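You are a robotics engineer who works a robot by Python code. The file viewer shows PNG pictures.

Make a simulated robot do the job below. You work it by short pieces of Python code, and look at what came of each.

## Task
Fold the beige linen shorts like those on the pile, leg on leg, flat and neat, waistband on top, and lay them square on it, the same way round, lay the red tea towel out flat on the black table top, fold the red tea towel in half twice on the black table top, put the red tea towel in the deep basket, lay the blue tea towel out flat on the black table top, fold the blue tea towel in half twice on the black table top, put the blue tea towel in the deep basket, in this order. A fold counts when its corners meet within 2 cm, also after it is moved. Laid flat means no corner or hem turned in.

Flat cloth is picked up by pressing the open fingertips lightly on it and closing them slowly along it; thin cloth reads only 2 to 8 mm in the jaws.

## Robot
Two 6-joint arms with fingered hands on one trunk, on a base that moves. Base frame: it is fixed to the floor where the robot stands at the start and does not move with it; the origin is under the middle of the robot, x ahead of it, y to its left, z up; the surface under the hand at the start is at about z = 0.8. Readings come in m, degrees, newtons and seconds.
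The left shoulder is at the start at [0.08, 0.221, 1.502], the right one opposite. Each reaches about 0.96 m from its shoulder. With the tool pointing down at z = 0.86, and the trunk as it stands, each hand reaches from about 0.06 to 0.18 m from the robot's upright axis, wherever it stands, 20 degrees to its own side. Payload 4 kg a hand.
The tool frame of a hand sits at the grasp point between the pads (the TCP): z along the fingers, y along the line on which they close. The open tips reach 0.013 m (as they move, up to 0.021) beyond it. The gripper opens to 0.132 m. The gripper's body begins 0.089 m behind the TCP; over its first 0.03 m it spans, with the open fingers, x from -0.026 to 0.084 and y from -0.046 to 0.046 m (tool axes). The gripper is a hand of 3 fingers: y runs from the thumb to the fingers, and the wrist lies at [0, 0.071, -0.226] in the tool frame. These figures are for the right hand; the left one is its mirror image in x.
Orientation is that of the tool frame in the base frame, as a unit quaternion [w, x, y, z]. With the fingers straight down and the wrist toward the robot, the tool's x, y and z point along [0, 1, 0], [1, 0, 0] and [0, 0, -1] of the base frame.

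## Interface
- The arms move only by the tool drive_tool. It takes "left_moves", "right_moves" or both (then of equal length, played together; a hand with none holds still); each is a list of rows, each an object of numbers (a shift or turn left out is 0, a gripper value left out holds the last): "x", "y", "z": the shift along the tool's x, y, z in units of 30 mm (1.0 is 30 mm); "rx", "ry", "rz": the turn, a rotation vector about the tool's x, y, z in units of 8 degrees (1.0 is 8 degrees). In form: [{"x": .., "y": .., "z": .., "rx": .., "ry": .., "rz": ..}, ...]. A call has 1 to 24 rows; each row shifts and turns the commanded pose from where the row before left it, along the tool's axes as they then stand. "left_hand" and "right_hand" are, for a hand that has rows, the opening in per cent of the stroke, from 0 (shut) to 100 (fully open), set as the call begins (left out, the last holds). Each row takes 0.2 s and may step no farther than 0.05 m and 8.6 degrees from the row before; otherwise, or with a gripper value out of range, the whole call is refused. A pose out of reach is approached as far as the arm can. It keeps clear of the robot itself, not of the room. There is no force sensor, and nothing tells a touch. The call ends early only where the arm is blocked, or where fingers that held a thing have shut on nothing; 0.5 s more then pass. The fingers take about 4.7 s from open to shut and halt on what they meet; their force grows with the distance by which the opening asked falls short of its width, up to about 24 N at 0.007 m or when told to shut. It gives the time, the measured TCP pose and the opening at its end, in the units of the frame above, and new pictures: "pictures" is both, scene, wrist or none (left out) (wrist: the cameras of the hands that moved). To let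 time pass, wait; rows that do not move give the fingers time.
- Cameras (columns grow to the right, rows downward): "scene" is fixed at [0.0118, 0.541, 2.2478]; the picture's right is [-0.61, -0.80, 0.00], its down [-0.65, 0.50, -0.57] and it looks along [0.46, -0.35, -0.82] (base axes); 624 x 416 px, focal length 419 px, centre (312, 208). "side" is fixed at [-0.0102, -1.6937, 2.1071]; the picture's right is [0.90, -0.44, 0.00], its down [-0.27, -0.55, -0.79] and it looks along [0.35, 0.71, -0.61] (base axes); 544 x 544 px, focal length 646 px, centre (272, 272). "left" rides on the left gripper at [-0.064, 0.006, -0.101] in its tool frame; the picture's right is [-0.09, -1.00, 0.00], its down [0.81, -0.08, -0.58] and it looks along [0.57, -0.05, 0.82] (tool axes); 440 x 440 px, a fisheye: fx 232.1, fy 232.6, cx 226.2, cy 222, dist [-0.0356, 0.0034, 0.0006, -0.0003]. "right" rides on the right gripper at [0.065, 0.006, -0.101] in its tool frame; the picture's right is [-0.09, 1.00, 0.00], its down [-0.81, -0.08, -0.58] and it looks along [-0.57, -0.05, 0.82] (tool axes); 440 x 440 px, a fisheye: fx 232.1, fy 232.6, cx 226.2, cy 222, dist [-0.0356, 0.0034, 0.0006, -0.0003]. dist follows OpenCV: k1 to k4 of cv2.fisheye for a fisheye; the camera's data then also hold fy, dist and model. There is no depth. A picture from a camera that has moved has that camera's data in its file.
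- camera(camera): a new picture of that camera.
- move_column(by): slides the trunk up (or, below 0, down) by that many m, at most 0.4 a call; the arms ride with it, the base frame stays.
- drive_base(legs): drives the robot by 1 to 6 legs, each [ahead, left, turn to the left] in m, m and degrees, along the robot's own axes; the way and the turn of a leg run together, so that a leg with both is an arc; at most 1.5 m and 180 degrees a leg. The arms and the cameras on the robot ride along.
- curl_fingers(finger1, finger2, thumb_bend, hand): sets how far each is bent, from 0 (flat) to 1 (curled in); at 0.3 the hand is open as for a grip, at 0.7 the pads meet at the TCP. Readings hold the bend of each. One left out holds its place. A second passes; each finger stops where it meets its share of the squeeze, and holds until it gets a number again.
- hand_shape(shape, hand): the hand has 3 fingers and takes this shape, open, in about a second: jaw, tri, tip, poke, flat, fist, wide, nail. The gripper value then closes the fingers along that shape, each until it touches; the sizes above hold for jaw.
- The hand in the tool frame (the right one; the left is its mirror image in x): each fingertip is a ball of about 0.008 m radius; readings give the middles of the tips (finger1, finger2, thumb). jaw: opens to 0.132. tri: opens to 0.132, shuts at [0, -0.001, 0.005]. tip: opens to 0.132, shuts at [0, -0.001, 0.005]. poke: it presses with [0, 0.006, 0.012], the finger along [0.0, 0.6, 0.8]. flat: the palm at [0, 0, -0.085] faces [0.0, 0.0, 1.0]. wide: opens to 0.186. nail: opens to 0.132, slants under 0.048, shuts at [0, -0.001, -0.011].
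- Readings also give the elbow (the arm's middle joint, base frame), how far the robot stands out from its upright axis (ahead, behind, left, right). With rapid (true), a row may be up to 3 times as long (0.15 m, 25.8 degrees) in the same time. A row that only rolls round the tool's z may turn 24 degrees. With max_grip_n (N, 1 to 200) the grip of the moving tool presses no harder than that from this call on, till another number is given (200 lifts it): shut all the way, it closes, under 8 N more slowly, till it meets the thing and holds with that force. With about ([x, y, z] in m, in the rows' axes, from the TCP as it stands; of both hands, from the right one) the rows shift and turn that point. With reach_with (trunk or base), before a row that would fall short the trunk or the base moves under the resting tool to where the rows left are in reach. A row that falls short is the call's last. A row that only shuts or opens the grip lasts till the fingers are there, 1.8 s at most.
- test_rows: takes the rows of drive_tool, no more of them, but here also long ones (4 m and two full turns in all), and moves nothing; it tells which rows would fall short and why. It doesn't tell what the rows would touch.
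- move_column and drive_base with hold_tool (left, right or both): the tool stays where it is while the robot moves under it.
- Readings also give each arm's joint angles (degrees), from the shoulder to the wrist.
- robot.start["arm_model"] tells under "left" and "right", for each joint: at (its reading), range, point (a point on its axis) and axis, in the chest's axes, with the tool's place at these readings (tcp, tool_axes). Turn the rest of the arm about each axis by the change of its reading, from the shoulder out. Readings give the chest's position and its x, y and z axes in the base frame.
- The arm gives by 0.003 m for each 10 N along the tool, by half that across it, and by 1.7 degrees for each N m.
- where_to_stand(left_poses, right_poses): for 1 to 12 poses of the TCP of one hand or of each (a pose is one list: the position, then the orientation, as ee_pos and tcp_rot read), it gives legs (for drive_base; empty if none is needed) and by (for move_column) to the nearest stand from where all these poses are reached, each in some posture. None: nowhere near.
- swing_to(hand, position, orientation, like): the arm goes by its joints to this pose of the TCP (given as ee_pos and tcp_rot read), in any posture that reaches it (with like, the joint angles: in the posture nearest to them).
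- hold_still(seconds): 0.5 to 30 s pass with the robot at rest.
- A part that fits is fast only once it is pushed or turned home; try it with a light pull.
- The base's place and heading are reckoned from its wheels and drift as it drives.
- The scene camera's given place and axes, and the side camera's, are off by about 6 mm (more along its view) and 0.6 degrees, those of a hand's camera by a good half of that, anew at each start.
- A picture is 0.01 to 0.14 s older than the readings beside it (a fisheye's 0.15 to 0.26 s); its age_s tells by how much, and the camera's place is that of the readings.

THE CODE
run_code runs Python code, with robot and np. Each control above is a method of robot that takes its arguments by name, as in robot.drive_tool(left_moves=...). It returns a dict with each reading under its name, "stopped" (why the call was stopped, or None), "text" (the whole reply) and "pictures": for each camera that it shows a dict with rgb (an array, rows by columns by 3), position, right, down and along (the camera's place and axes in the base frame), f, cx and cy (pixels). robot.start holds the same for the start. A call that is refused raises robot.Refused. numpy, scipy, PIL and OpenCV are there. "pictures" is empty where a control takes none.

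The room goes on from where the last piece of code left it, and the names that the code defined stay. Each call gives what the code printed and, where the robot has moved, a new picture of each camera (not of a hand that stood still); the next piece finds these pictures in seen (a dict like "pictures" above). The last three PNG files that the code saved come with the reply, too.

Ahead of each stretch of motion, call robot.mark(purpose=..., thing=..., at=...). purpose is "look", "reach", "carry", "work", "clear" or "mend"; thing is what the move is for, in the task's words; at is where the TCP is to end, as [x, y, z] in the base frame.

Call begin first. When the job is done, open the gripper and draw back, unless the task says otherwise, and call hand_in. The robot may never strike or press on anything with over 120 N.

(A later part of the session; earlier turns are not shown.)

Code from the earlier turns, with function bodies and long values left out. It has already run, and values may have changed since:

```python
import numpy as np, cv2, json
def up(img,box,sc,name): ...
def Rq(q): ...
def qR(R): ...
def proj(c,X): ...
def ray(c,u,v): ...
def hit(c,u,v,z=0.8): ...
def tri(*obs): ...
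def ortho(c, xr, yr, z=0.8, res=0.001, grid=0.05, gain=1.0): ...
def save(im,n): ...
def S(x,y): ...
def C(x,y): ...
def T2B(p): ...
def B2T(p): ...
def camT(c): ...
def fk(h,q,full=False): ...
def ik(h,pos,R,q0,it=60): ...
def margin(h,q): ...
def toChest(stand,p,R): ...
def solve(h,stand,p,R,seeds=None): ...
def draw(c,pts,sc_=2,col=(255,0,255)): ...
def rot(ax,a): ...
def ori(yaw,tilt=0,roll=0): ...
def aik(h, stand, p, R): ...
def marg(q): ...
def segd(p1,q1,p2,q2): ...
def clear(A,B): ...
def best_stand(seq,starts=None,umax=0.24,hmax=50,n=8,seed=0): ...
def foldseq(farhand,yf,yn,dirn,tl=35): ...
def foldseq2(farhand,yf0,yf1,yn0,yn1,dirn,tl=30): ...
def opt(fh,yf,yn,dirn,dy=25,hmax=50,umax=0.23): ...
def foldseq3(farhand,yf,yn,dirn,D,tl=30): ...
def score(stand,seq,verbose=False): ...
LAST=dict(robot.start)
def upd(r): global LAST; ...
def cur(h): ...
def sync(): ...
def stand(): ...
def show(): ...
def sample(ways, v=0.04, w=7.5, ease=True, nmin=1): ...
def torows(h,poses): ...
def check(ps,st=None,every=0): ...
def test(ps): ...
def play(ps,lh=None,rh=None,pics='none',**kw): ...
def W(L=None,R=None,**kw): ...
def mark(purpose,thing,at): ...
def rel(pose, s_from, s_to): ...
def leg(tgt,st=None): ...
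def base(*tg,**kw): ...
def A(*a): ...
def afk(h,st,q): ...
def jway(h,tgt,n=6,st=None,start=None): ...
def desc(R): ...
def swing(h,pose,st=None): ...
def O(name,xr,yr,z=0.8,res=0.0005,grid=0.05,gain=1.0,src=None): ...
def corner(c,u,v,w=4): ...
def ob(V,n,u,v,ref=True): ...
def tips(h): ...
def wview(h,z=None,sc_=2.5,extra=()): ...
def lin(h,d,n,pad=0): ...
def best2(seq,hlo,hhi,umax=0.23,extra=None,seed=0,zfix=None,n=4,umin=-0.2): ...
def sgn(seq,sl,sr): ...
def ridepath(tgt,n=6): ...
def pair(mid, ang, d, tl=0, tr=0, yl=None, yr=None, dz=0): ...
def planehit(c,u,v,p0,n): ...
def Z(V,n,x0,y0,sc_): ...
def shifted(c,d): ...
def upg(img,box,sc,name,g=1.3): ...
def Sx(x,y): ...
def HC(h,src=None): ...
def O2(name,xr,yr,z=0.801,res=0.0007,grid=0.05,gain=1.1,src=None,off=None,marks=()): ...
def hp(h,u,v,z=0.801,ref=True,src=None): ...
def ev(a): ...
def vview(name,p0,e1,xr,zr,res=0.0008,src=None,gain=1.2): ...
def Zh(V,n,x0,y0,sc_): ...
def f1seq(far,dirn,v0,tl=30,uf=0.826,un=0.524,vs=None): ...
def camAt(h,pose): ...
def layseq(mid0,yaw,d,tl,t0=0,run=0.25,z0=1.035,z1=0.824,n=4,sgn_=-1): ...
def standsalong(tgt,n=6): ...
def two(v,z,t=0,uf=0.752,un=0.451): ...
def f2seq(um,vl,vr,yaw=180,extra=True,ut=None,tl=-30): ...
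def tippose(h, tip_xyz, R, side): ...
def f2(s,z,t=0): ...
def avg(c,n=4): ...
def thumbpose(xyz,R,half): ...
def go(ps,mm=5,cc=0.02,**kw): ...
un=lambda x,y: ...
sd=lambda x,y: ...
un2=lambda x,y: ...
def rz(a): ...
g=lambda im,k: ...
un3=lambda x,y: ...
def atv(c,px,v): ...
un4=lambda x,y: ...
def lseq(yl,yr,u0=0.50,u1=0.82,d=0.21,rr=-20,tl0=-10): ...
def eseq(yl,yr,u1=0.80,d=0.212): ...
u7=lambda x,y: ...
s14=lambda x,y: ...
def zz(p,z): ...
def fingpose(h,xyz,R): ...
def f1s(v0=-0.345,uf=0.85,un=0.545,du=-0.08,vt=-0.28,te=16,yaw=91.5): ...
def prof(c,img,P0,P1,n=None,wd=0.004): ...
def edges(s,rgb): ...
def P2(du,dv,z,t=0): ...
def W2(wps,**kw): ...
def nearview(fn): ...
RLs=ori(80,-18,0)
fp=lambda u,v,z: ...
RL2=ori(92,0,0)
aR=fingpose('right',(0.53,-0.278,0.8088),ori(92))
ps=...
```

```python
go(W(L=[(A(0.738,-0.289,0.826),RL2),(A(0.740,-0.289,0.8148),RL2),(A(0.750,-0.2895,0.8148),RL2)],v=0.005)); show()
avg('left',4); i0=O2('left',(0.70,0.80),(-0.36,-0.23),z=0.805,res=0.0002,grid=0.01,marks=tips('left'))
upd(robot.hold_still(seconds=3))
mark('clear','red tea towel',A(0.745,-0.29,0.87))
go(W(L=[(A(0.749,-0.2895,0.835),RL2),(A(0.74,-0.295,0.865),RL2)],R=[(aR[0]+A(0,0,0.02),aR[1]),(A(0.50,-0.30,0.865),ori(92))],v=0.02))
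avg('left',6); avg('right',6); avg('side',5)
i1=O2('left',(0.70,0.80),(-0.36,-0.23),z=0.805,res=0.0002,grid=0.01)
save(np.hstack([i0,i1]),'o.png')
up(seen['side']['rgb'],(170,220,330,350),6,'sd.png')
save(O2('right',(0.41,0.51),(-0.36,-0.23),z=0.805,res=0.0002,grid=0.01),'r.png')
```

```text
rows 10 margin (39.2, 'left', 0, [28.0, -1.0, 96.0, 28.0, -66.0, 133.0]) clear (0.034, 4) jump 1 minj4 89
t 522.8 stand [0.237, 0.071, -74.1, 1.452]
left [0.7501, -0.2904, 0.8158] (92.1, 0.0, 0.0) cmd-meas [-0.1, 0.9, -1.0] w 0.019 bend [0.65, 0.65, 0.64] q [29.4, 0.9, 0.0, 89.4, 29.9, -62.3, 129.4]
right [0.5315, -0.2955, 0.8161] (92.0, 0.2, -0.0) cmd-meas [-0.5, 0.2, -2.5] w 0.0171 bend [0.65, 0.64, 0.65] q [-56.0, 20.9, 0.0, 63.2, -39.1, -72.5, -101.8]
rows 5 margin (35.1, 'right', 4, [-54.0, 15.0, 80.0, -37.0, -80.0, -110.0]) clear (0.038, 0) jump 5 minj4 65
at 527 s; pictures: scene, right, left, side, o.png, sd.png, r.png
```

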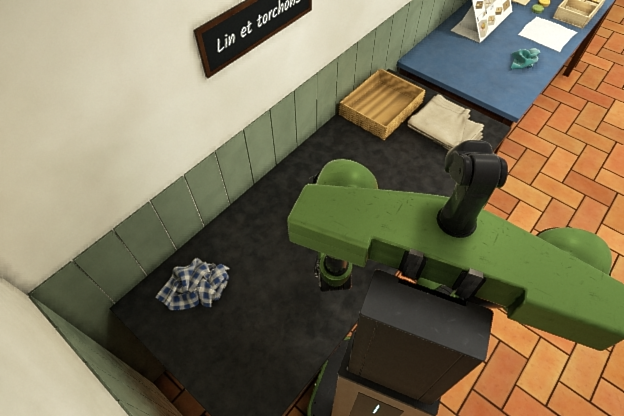

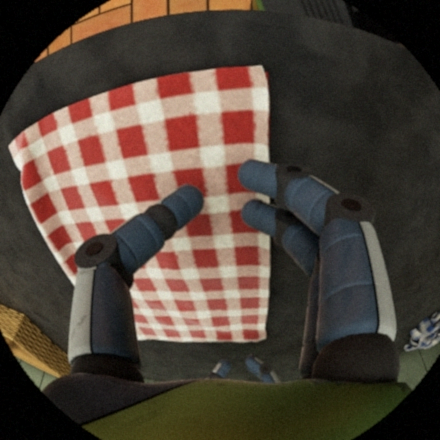

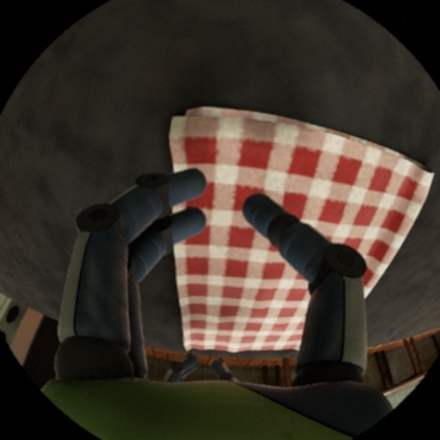

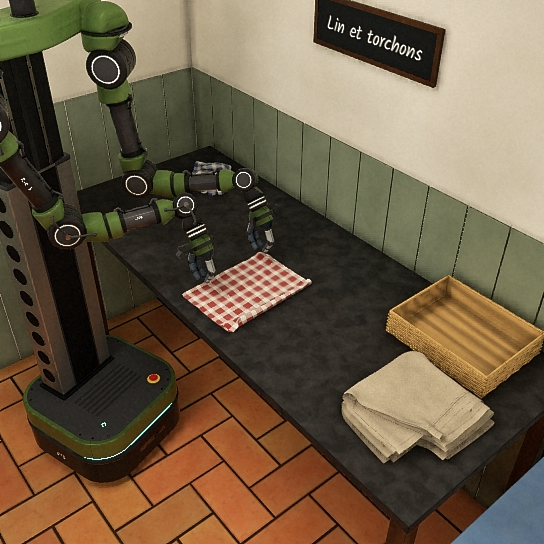

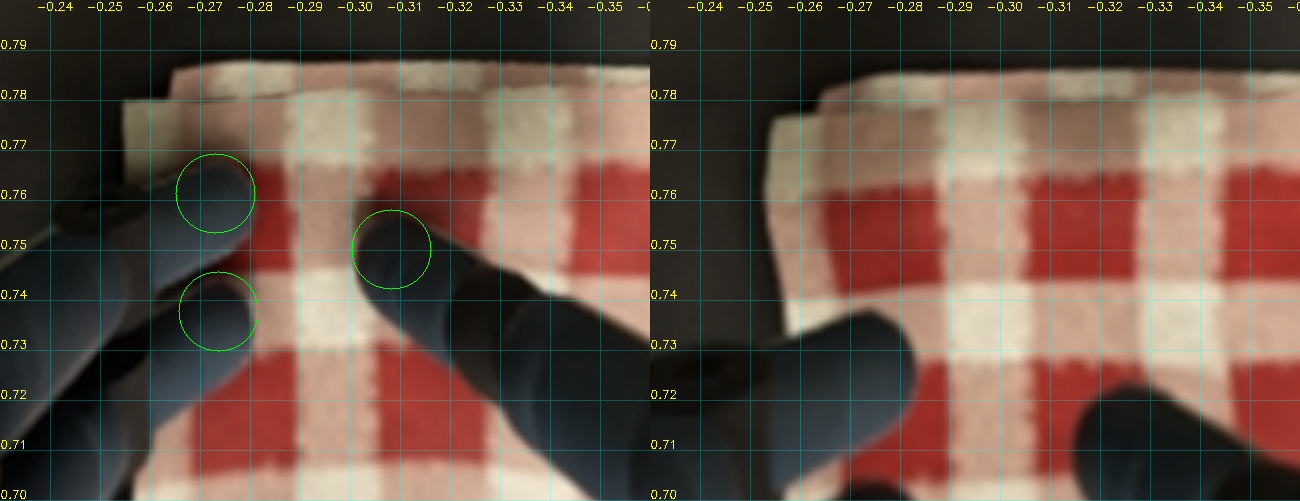

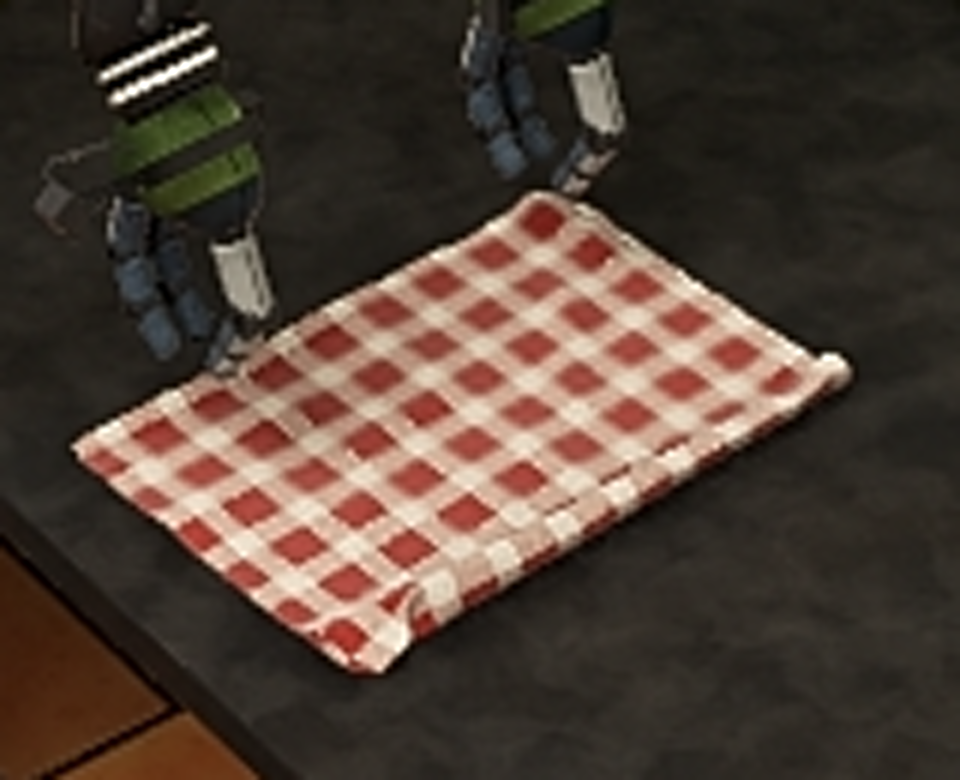

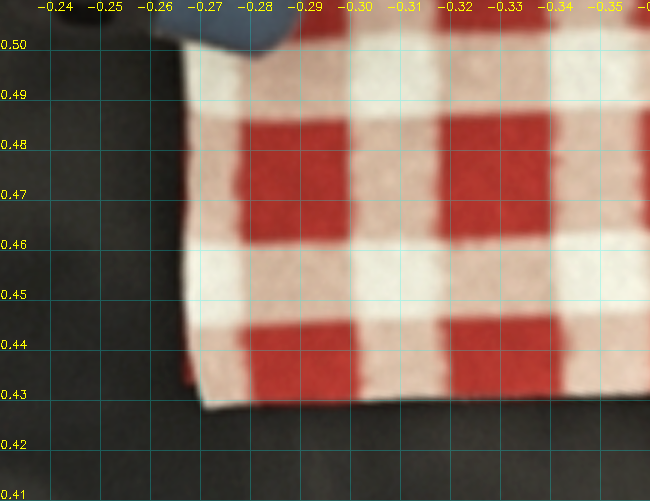

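```python
def f2s(uL=0.606,uR=0.611,vL=-0.30,vR=-0.487,yaw=178,top=0.13,te=-35,run=0.195):
    P_=lambda d,z,t:((A(uL+d,vL,z),ori(yaw,t)),(A(uR+d,vR,z),ori(yaw,t)))
    return [P_(0,0.8143,0),P_(top,0.988,0),P_(top-0.07,0.96,-10),P_(top-run,0.828,te)]
for yaw in (181.5,175):
  for top in (0.10,0.15):
    sq=f2s(yaw=yaw,top=top); s_,m=best2(sq,0,70,umax=0.23,n=3,extra=sgn(sq,1,-1),zfix=1.452); print(yaw,top,s_,m); score(s_,sq,True)
```

```text
181.5 0.1 (0.14, -0.733, 48.2, 1.452) 14.5
{'left': [-24.0, 31.0, 47.0, 21.0, -42.0, 146.0], 'right': [-13.0, -1.0, 91.0, -36.0, -71.0, -114.0]} clr 0.055
{'left': [-28.0, 47.0, 47.0, 14.0, -57.0, 158.0], 'right': [-1.0, 11.0, 106.0, -28.0, -88.0, -138.0]} clr 0.057
{'left': [-24.0, 26.0, 76.0, 21.0, -56.0, 153.0], 'right': [-14.0, -0.0, 112.0, -42.0, -84.0, -125.0]} clr 0.053
{'left': [-11.0, -0.0, 79.0, 80.0, -34.0, 92.0], 'right': [-47.0, -6.0, 85.0, -74.0, -91.0, -78.0]} clr 0.036
181.5 0.15 (0.143, -0.751, 36.3, 1.452) 14.5
{'left': [-10.0, 21.0, 62.0, 21.0, -48.0, 146.0], 'right': [-27.0, 9.0, 79.0, -36.0, -71.0, -111.0]} clr 0.051
{'left': [-16.0, 47.0, 46.0, 14.0, -56.0, 157.0], 'right': [-12.0, 24.0, 86.0, -28.0, -82.0, -136.0]} clr 0.057
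{'left': [-12.0, 26.0, 75.0, 20.0, -56.0, 153.0], 'right': [-22.0, 13.0, 95.0, -40.0, -79.0, -126.0]} clr 0.053
{'left': [0.0, -0.0, 78.0, 80.0, -34.0, 92.0], 'right': [-48.0, 3.0, 74.0, -76.0, -80.0, -80.0]} clr 0.037
175 0.1 (0.064, -0.707, 30.9, 1.452) 17.3
{'left': [-11.0, 29.0, 49.0, 23.0, -44.0, 144.0], 'right': [-21.0, 15.0, 71.0, -36.0, -66.0, -114.0]} clr 0.059
{'left': [-14.0, 46.0, 49.0, 16.0, -58.0, 155.0], 'right': [-13.0, 27.0, 82.0, -29.0, -81.0, -134.0]} clr 0.061
{'left': [-11.0, 25.0, 77.0, 22.0, -58.0, 151.0], 'right': [-22.0, 15.0, 93.0, -41.0, -79.0, -125.0]} clr 0.058
{'left': [1.0, -2.0, 80.0, 80.0, -36.0, 91.0], 'right': [-47.0, 4.0, 74.0, -76.0, -80.0, -80.0]} clr 0.043
175 0.15 (0.108, -0.708, 29.4, 1.452) 17.3
{'left': [-8.0, 19.0, 65.0, 22.0, -49.0, 145.0], 'right': [-27.0, 12.0, 75.0, -37.0, -70.0, -111.0]} clr 0.057
{'left': [-13.0, 46.0, 49.0, 16.0, -58.0, 155.0], 'right': [-14.0, 29.0, 79.0, -29.0, -80.0, -134.0]} clr 0.061
{'left': [-9.0, 25.0, 77.0, 22.0, -58.0, 151.0], 'right': [-23.0, 16.0, 91.0, -41.0, -78.0, -125.0]} clr 0.058
{'left': [3.0, -2.0, 80.0, 80.0, -36.0, 91.0], 'right': [-47.0, 5.0, 72.0, -77.0, -79.0, -80.0]} clr 0.043
at 527 s; pictures: none, as the robot has not moved
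```

```python
st=stand(); F2=(0.135,-0.735,38,1.452); score(F2,f2s(yaw=181.5,top=0.13),True)
Lr=rel((A(0.606,-0.30,0.93),ori(181.5)),F2,st); Rr=rel((A(0.611,-0.487,0.93),ori(181.5)),F2,st); print(Lr[0],Rr[0])
ps=W(L=[Lr],R=[Rr],v=0.03,w=6); check(ps,every=4)
mark('reach','red tea towel',A(0.606,-0.30,0.93))
go(ps,lh=24,rh=24); ridepath(F2[:3],6)
```

```text
{'left': [-14.0, 23.0, 60.0, 20.0, -46.0, 149.0], 'right': [-23.0, 6.0, 82.0, -36.0, -70.0, -114.0]} clr 0.054
{'left': [-19.0, 45.0, 51.0, 13.0, -58.0, 159.0], 'right': [-10.0, 20.0, 92.0, -28.0, -84.0, -138.0]} clr 0.058
{'left': [-15.0, 25.0, 78.0, 19.0, -57.0, 155.0], 'right': [-20.0, 9.0, 101.0, -40.0, -80.0, -127.0]} clr 0.055
{'left': [-3.0, -2.0, 81.0, 80.0, -33.0, 92.0], 'right': [-48.0, -0.0, 78.0, -76.0, -82.0, -80.0]} clr 0.039
[ 0.46316142 -0.52942196  0.93      ] [ 0.28801944 -0.46370066  0.93      ]
0 {'left': [26.0, -0.0, 99.0, 27.0, -69.0, 136.0], 'right': [-53.0, 14.0, 81.0, -37.0, -80.0, -110.0]} 0.059
4 {'left': [10.0, 3.0, 99.0, 21.0, -68.0, 146.0], 'right': [-44.0, 9.0, 91.0, -36.0, -83.0, -115.0]} 0.066
8 {'left': [-3.0, 10.0, 93.0, 17.0, -68.0, 153.0], 'right': [-34.0, 7.0, 98.0, -35.0, -85.0, -120.0]} 0.063
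12 {'left': [-13.0, 20.0, 82.0, 16.0, -66.0, 156.0], 'right': [-24.0, 7.0, 101.0, -34.0, -86.0, -124.0]} 0.054
13 {'left': [-14.0, 21.0, 81.0, 15.0, -66.0, 156.0], 'right': [-23.0, 7.0, 101.0, -33.0, -86.0, -125.0]} 0.053
rows 14 margin (16.1, 'left', 13, [-14.0, 21.0, 81.0, 15.0, -66.0, 156.0]) clear (0.053, 13) jump 4 minj4 81
rows 14 margin (16.1, 'left', 13, [-14.0, 21.0, 81.0, 15.0, -66.0, 156.0]) clear (0.053, 13) jump 4 minj4 81
[0.24, 0.07, -74.1, 1.45] [[0.463, -0.529, 0.93], [0.288, -0.464, 0.93]]
[0.11, -0.02, -55.42, 1.45] [[0.515, -0.519, 0.93], [0.328, -0.513, 0.93]]
[0.02, -0.15, -36.73, 1.45] [[0.561, -0.492, 0.93], [0.382, -0.547, 0.93]]
[-0.03, -0.3, -18.05, 1.45] [[0.596, -0.453, 0.93], [0.443, -0.561, 0.93]]
[-0.02, -0.46, 0.63, 1.45] [[0.616, -0.404, 0.93], [0.506, -0.556, 0.93]]
[0.03, -0.61, 19.32, 1.45] [[0.619, -0.351, 0.93], [0.564, -0.53, 0.93]]
[0.13, -0.73, 38.0, 1.45] [[0.606, -0.3, 0.93], [0.611, -0.487, 0.93]]
at 531 s; pictures: scene, right, left, side
```

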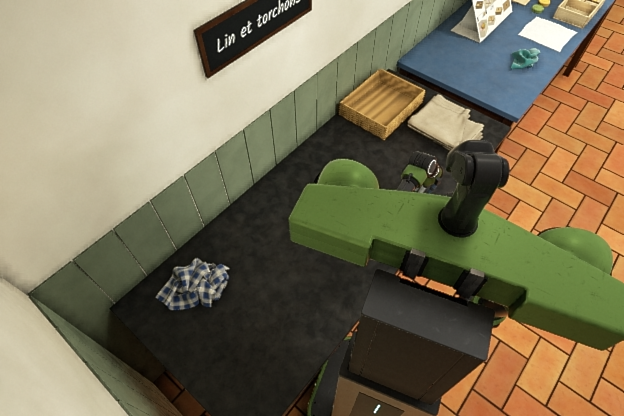

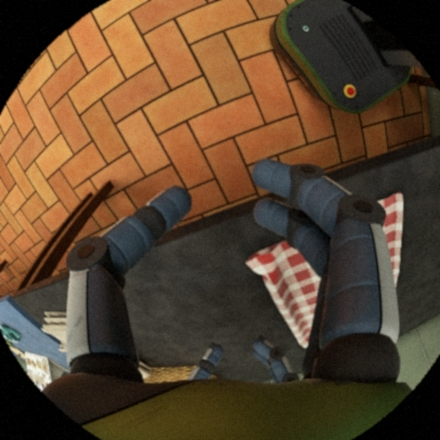

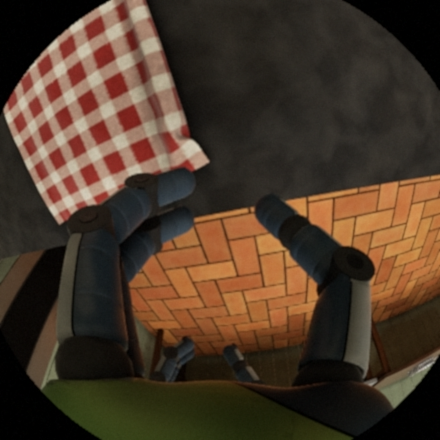

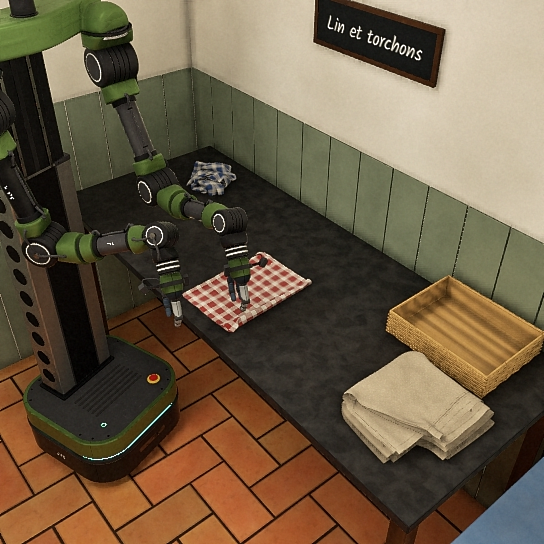

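```python
r=base(F2[:3]); print(r.get('stopped')); show()
avg('left',6); avg('right',6)
save(np.hstack([O2('left',(0.39,0.83),(-0.56,-0.20),z=0.805,res=0.0005,grid=0.02),O2('right',(0.39,0.83),(-0.56,-0.20),z=0.805,res=0.0005,grid=0.02)]),'o.png')
```

```text
legs [[0.1796, -0.9407, 112.1]] -> [0.12, -0.729, 33.1, 1.452]
None
t 536.5 stand [0.12, -0.729, 33.1, 1.452]
left [0.6267, -0.3382, 0.9296] (176.5, 0.0, 0.0) cmd-meas [0.0, 0.0, 0.0] w 0.0317 bend [0.6, 0.61, 0.6] q [-14.2, 21.6, 0.0, 81.3, 15.4, -65.7, 156.2]
right [0.615, -0.5252, 0.9286] (176.8, 0.2, 0.1) cmd-meas [0.0, 0.0, 0.0] w 0.0317 bend [0.61, 0.6, 0.6] q [-22.9, 7.2, 0.0, 101.0, -33.4, -85.7, -125.2]
at 536 s; pictures: scene, right, left, side, o.png
```

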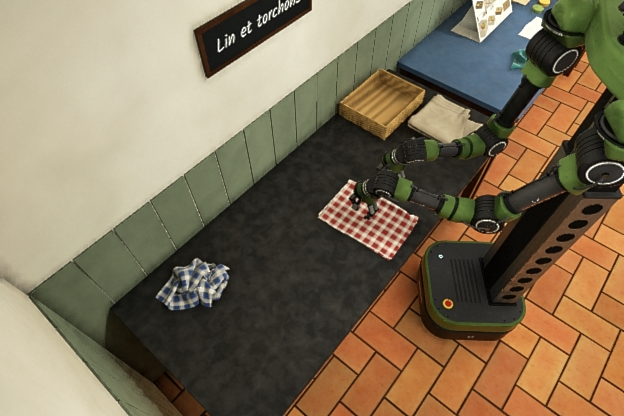

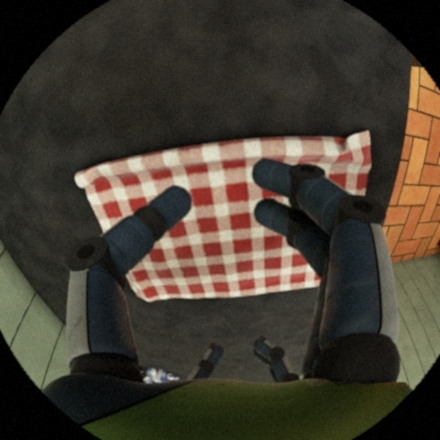

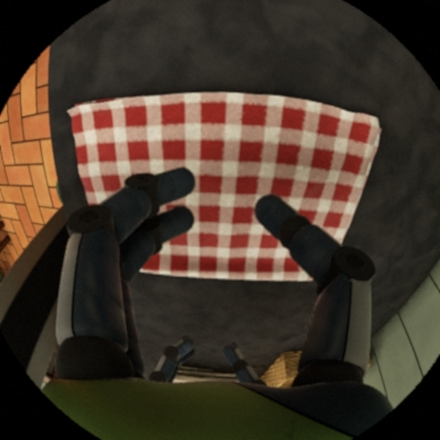

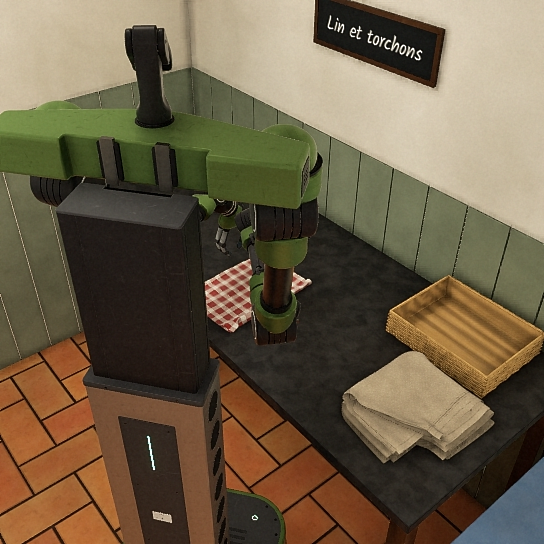

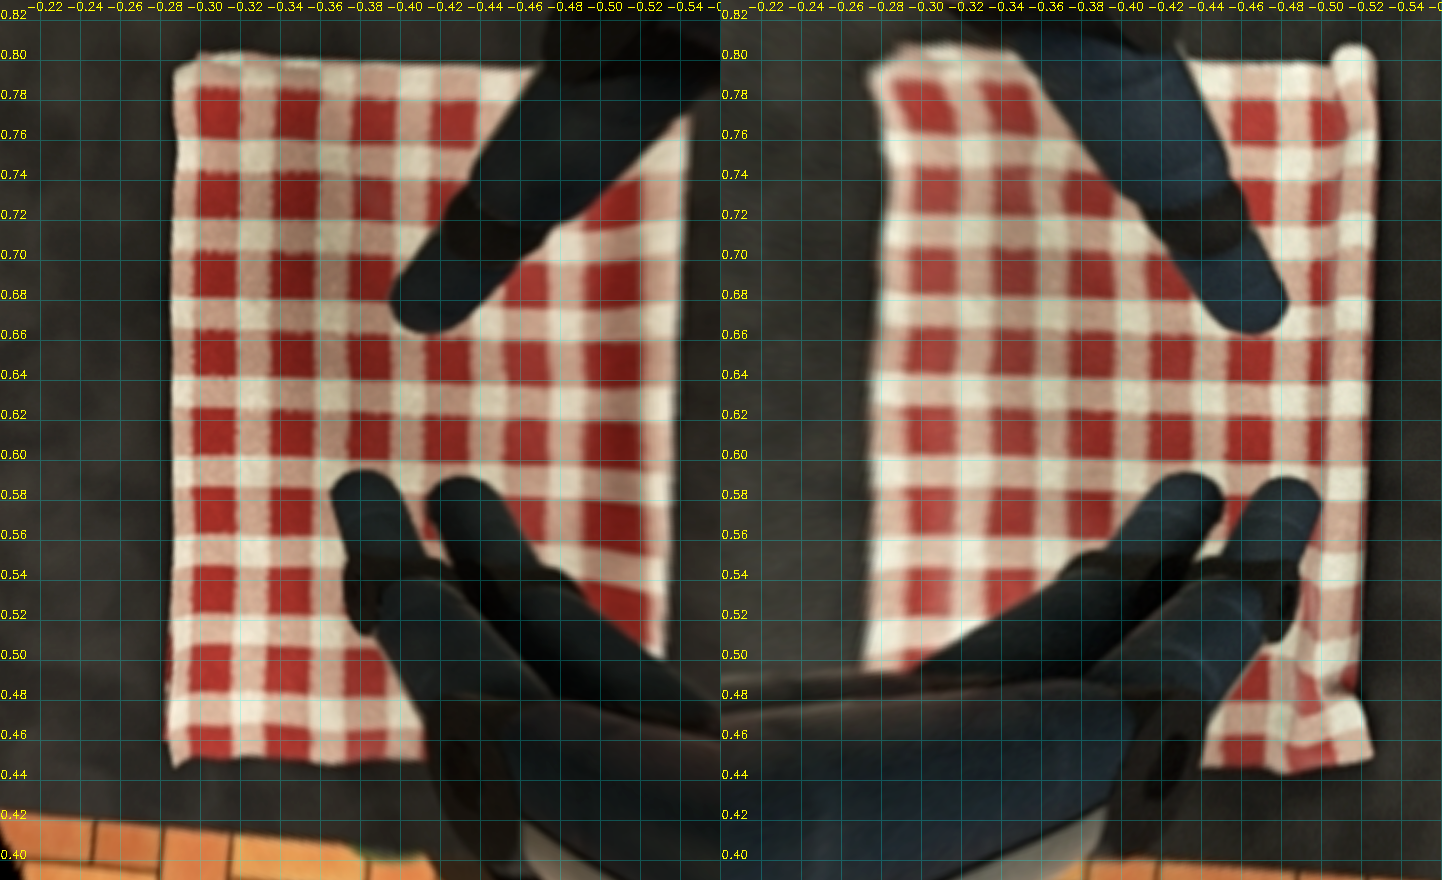

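```python
YW=179; QL=A(0.6285,-0.323,0); QR=A(0.6225,-0.503,0)
mark('reach','red tea towel',zz(QL,0.8143))
go(W(L=[(zz(QL,0.848),ori(YW))],R=[(zz(QR,0.848),ori(YW))],v=0.02))
avg('left',5); avg('right',5); show(); print(tips('left').round(4),tips('right').round(4))
a=O2('left',(0.57,0.68),(-0.39,-0.27),z=0.805,res=0.00018,grid=0.01,marks=tips('left')); b=O2('right',(0.57,0.68),(-0.55,-0.43),z=0.805,res=0.00018,grid=0.01,marks=tips('right'))
save(np.hstack([a,b]),'o.png')
```

```text
rows 6 margin (16.2, 'left', 0, [-14.0, 21.0, 80.0, 15.0, -64.0, 156.0]) clear (0.047, 5) jump 4 minj4 66
t 538.1 stand [0.12, -0.729, 33.1, 1.452]
left [0.629, -0.3238, 0.8479] (179.0, 0.2, -0.0) cmd-meas [-0.5, 0.8, 0.1] w 0.0317 bend [0.6, 0.61, 0.6] q [-13.1, 22.8, 0.0, 65.9, 16.8, -51.8, 153.1]
right [0.6231, -0.5033, 0.8482] (178.8, 0.1, 0.1) cmd-meas [-0.6, 0.3, -0.2] w 0.0317 bend [0.61, 0.6, 0.6] q [-23.6, 9.3, 0.0, 84.8, -34.5, -73.2, -118.4]
[[ 0.6044 -0.3112  0.8434]
 [ 0.6049 -0.3359  0.8436]
 [ 0.6536 -0.3246  0.844 ]] [[ 0.5989 -0.5147  0.8429]
 [ 0.599  -0.4905  0.8427]
 [ 0.6485 -0.5041  0.8442]]
at 538 s; pictures: scene, right, left, side, o.png
```

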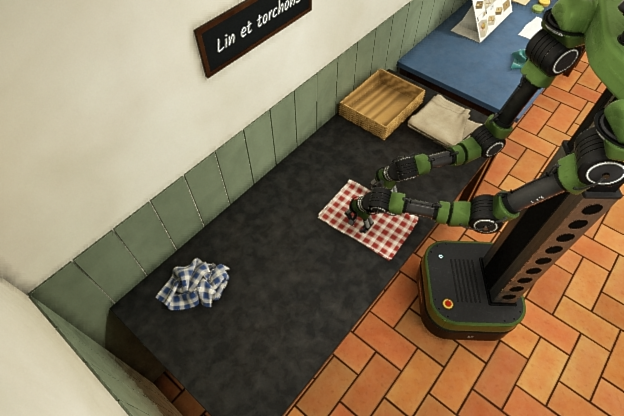

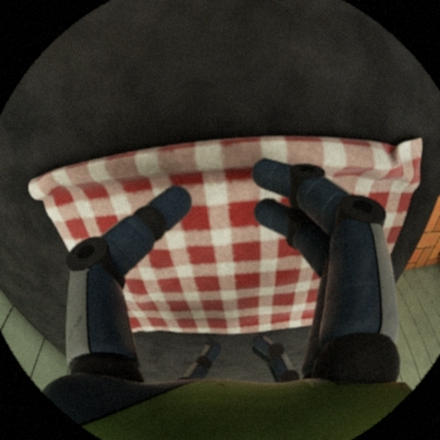

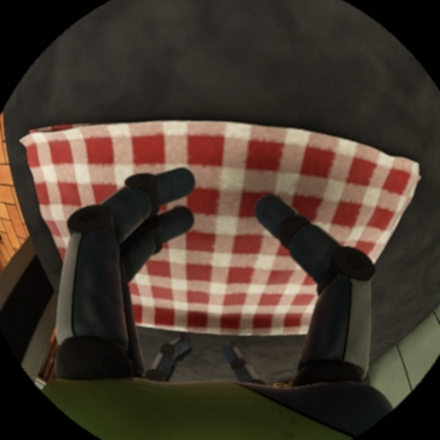

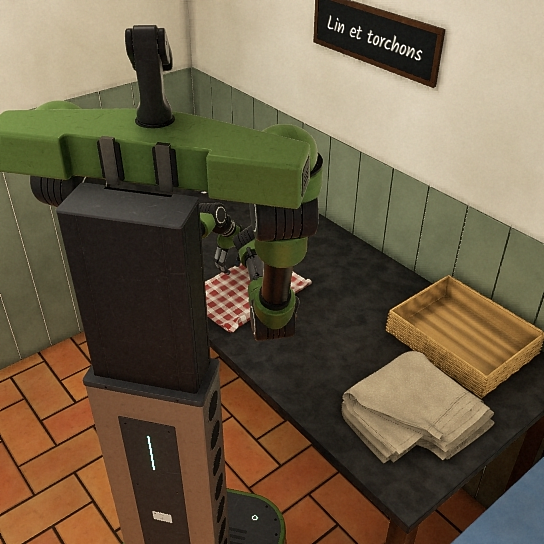

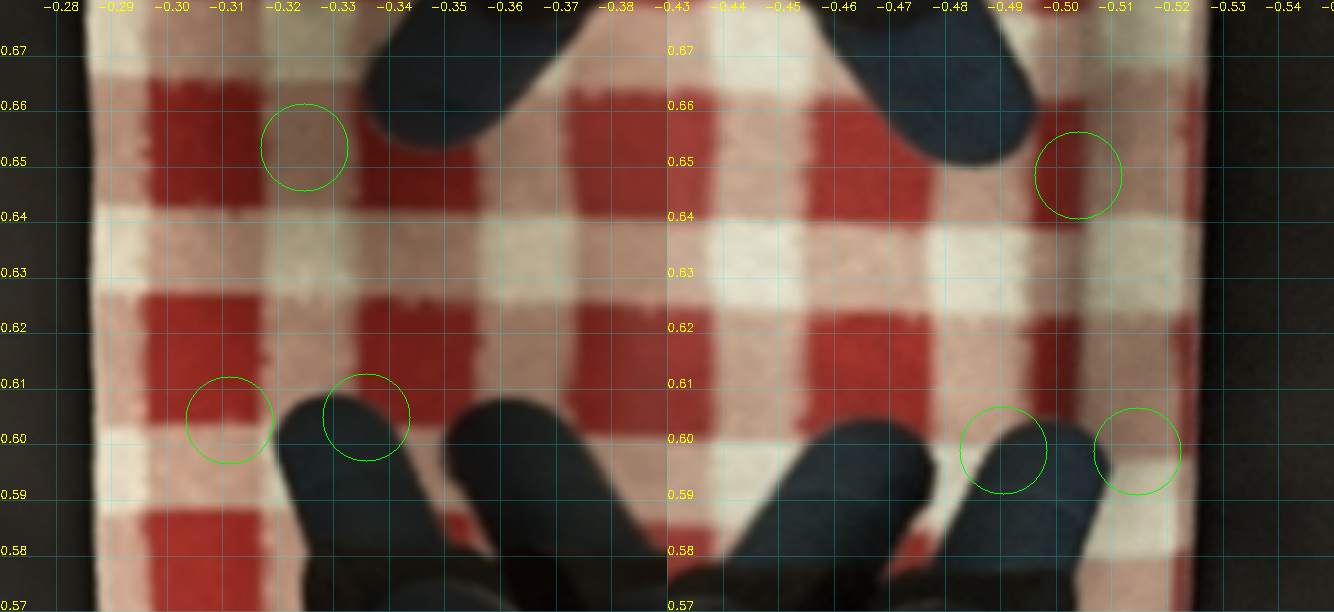

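```python
QL=A(0.629,-0.323,0)
go(W(L=[(zz(QL,0.828),ori(YW)),(zz(QL,0.8138),ori(YW))],R=[(zz(QR,0.828),ori(YW)),(zz(QR,0.8138),ori(YW))],v=0.008)); show()
mark('work','red tea towel',zz(QL,0.8143))
go({h:lin(h,(0,0,0),8) for h in('left','right')},lh=0,rh=0,max_grip_n=18); show()
print(LAST['left_fingertips'],LAST['right_fingertips'])
go(W(L=[(zz(QL,0.85),ori(YW))],R=[(zz(QR,0.85),ori(YW))],v=0.01))
print(LAST['left_fingertips'],LAST['right_fingertips'])
avg('left',3); avg('right',3)
save(np.hstack([cv2.resize(g(seen[h]['rgb'],0.8)[90:330,:],None,fx=1.8,fy=1.8,interpolation=cv2.INTER_CUBIC) for h in('left','right')]),'p.png')
save(np.hstack([cv2.resize(g(seen[h]['rgb'],0.8)[110:290,130:310],None,fx=4,fy=4,interpolation=cv2.INTER_CUBIC) for h in('left','right')]),'o.png')
```

```text
rows 6 margin (19.3, 'left', 0, [-13.0, 22.0, 65.0, 17.0, -51.0, 153.0]) clear (0.047, 0) jump 2 minj4 58
t 539.6 stand [0.12, -0.729, 33.1, 1.452]
left [0.6292, -0.3239, 0.8155] (179.0, 0.1, -0.1) cmd-meas [-0.2, 0.9, -1.7] w 0.0318 bend [0.61, 0.61, 0.6] q [-13.1, 24.1, 0.0, 58.2, 18.5, -45.8, 150.6]
right [0.6225, -0.5037, 0.8157] (178.8, 0.0, 0.0) cmd-meas [-0.0, 0.7, -1.9] w 0.0318 bend [0.61, 0.6, 0.6] q [-23.6, 9.8, 0.0, 78.7, -35.7, -68.6, -114.9]
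rows 8 margin (21.7, 'left', 0, [-13.0, 24.0, 58.0, 19.0, -45.0, 150.0]) clear (0.048, 7) jump 0 minj4 58
t 543.4 stand [0.12, -0.729, 33.1, 1.452]
left [0.6296, -0.3237, 0.8161] (179.1, 0.2, -0.0) cmd-meas [-0.6, 0.7, -2.3] w 0.0 bend [0.71, 0.71, 0.69] q [-13.1, 24.2, 0.0, 58.2, 18.5, -45.7, 150.6]
right [0.6229, -0.5028, 0.8163] (178.8, -0.1, -0.1) cmd-meas [-0.4, -0.2, -2.5] w 0.0 bend [0.71, 0.7, 0.7] q [-23.6, 9.8, 0.0, 78.7, -35.7, -68.5, -114.9]
[[-0.0115, 0.0042, 0.0059], [0.0122, 0.0048, 0.0062], [0.0002, -0.012, 0.005]] [[0.0122, 0.006, 0.006], [-0.0121, 0.007, 0.0053], [0.0005, -0.0109, 0.0043]]
rows 6 margin (18.9, 'left', 5, [-13.0, 22.0, 66.0, 17.0, -52.0, 153.0]) clear (0.047, 3) jump 2 minj4 59
[[-0.0115, 0.0042, 0.0059], [0.0122, 0.0048, 0.0062], [0.0001, -0.0106, 0.0049]] [[0.0122, 0.006, 0.006], [-0.0121, 0.007, 0.0053], [0.0005, -0.0109, 0.0043]]
at 545 s; pictures: scene, right, left, side, p.png, o.png
```

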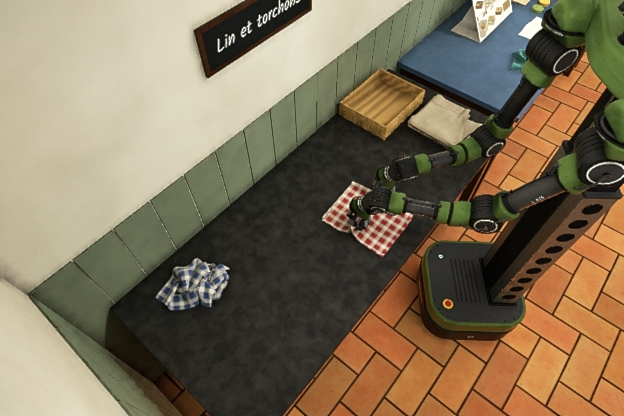

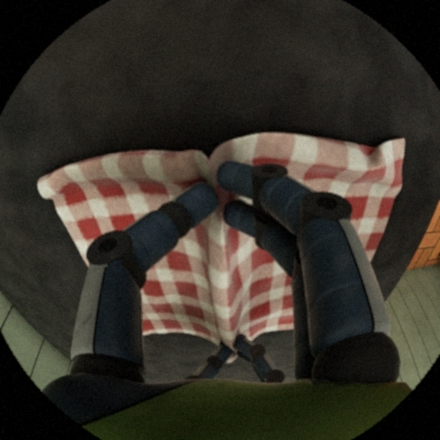

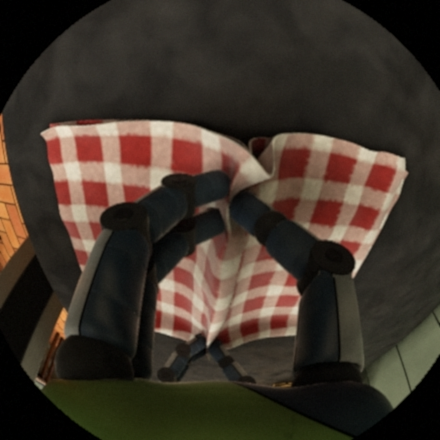

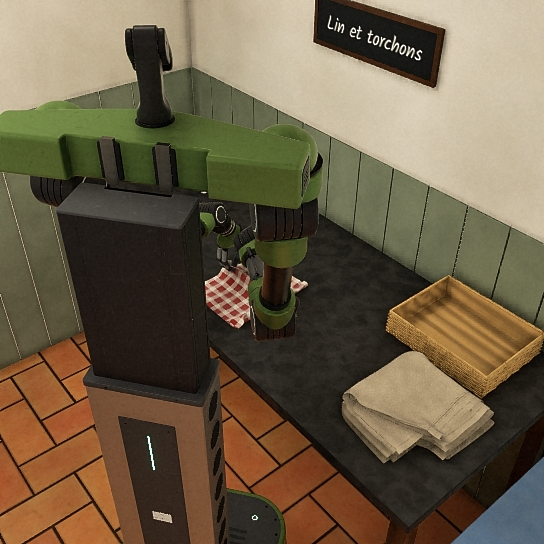

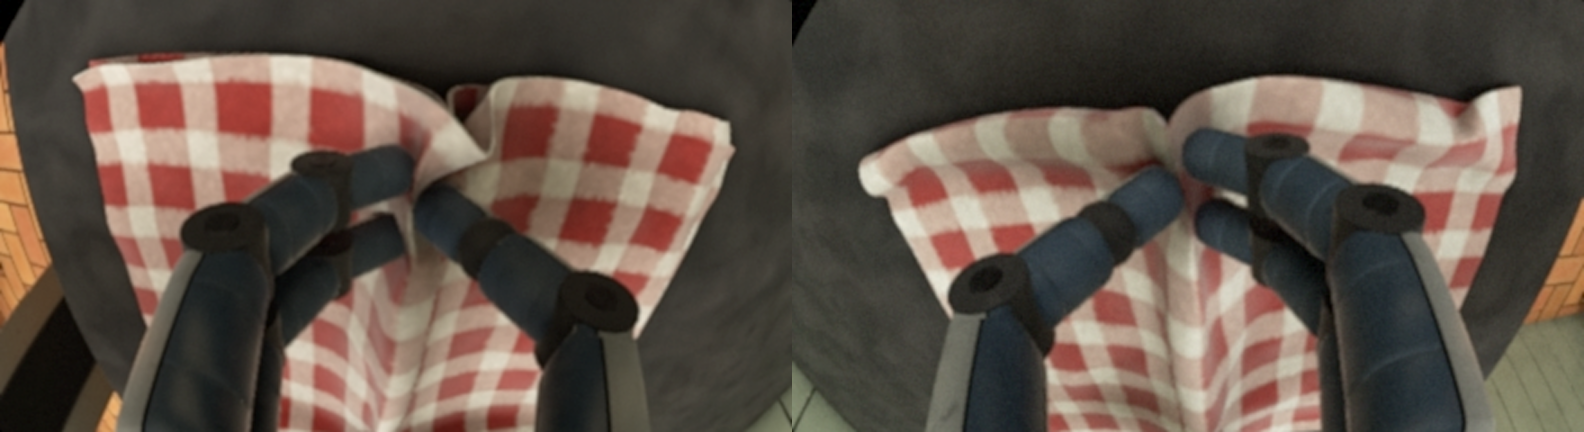

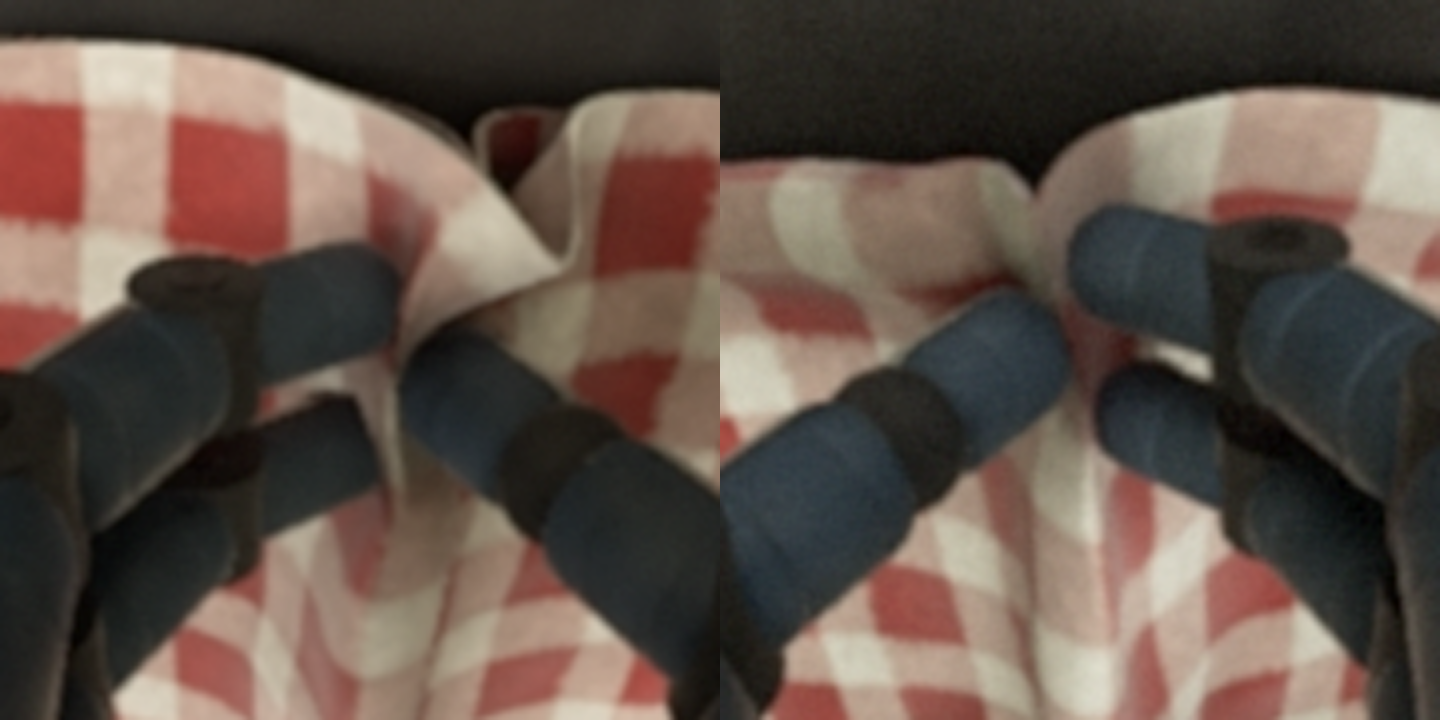

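```python
save(np.hstack([O2('left',(0.43,0.82),(-0.40,-0.25),z=0.805,res=0.0004,grid=0.01),O2('right',(0.43,0.82),(-0.56,-0.41),z=0.806,res=0.0004,grid=0.01)]),'o.png'); show()
```

```text
t 545.0 stand [0.12, -0.729, 33.1, 1.452]
left [0.6289, -0.3237, 0.85] (179.0, 0.2, -0.0) cmd-meas [0.1, 0.7, 0.0] w 0.0 bend [0.71, 0.71, 0.69] q [-13.0, 22.7, 0.0, 66.3, 16.7, -52.2, 153.3]
right [0.6226, -0.5035, 0.8497] (178.8, 0.1, 0.1) cmd-meas [-0.1, 0.5, 0.3] w 0.0 bend [0.71, 0.7, 0.7] q [-23.6, 9.2, 0.0, 85.1, -34.5, -73.4, -118.5]
at 545 s; pictures: o.png
```

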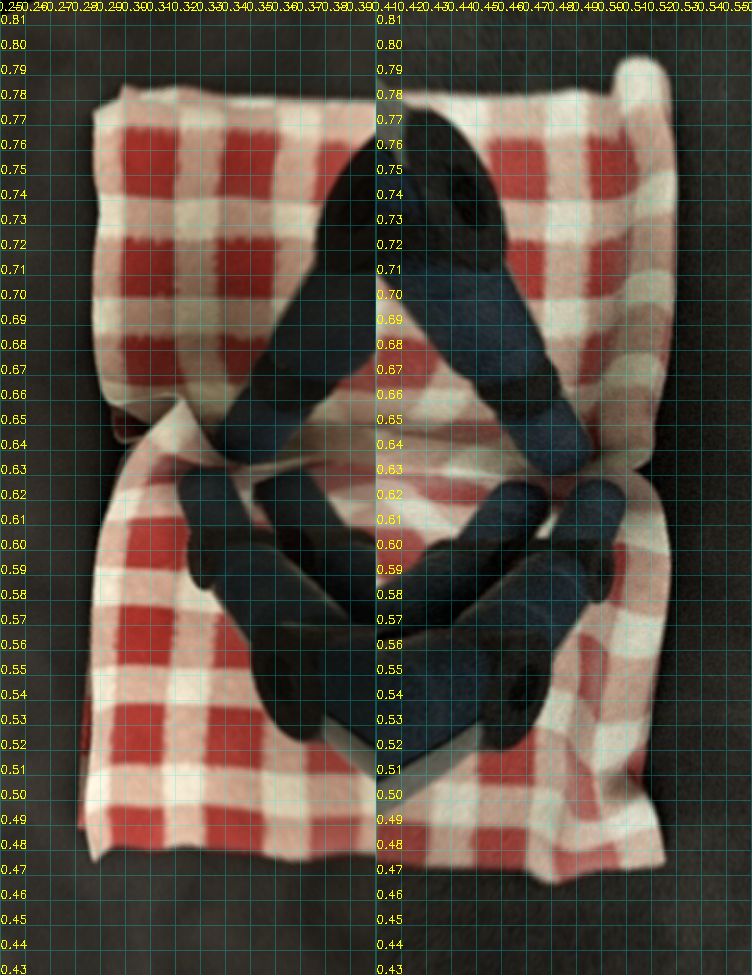

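```python
def Q2(du,z,t=0): return (QL+A(du,0,z),ori(YW,t)),(QR+A(du,0,z),ori(YW,t))
ps=W2([Q2(0.04,0.925,0),Q2(0.125,0.984,0)],v=0.018)
mark('work','red tea towel',Q2(0.125,0.984)[0][0])
go(ps); upd(robot.hold_still(seconds=0.5)); show(); print(LAST['left_fingertips'],LAST['right_fingertips'])
avg('left',3); avg('right',3); avg('scene',3); avg('side',3)
save(np.hstack([cv2.resize(g(seen[h]['rgb'],0.7)[60:330,110:330],None,fx=3,fy=3,interpolation=cv2.INTER_CUBIC) for h in('left','right')]),'o.png')
up(seen['scene']['rgb'],(300,160,400,250),9,'s.png')
```

```text
rows 13 margin (12.5, 'left', 11, [-17.0, 44.0, 51.0, 13.0, -57.0, 160.0]) clear (0.047, 0) jump 4 minj4 49
t 549.8 stand [0.12, -0.729, 33.1, 1.452]
left [0.7543, -0.3235, 0.9844] (179.0, 0.2, -0.0) cmd-meas [-0.3, 0.5, -0.4] w 0.0 bend [0.71, 0.71, 0.69] q [-16.9, 45.7, 0.0, 49.8, 12.8, -57.4, 159.8]
right [0.7484, -0.504, 0.9839] (178.8, 0.1, 0.1) cmd-meas [-0.9, 1.0, 0.1] w 0.0 bend [0.71, 0.7, 0.7] q [-12.0, 24.0, 0.0, 87.0, -27.9, -81.7, -137.2]
[[-0.0115, 0.0042, 0.0059], [0.0122, 0.0048, 0.0062], [0.0001, -0.0106, 0.0049]] [[0.0122, 0.006, 0.006], [-0.0121, 0.007, 0.0053], [0.0005, -0.0109, 0.0043]]
at 550 s; pictures: scene, right, left, side, o.png, s.png
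```

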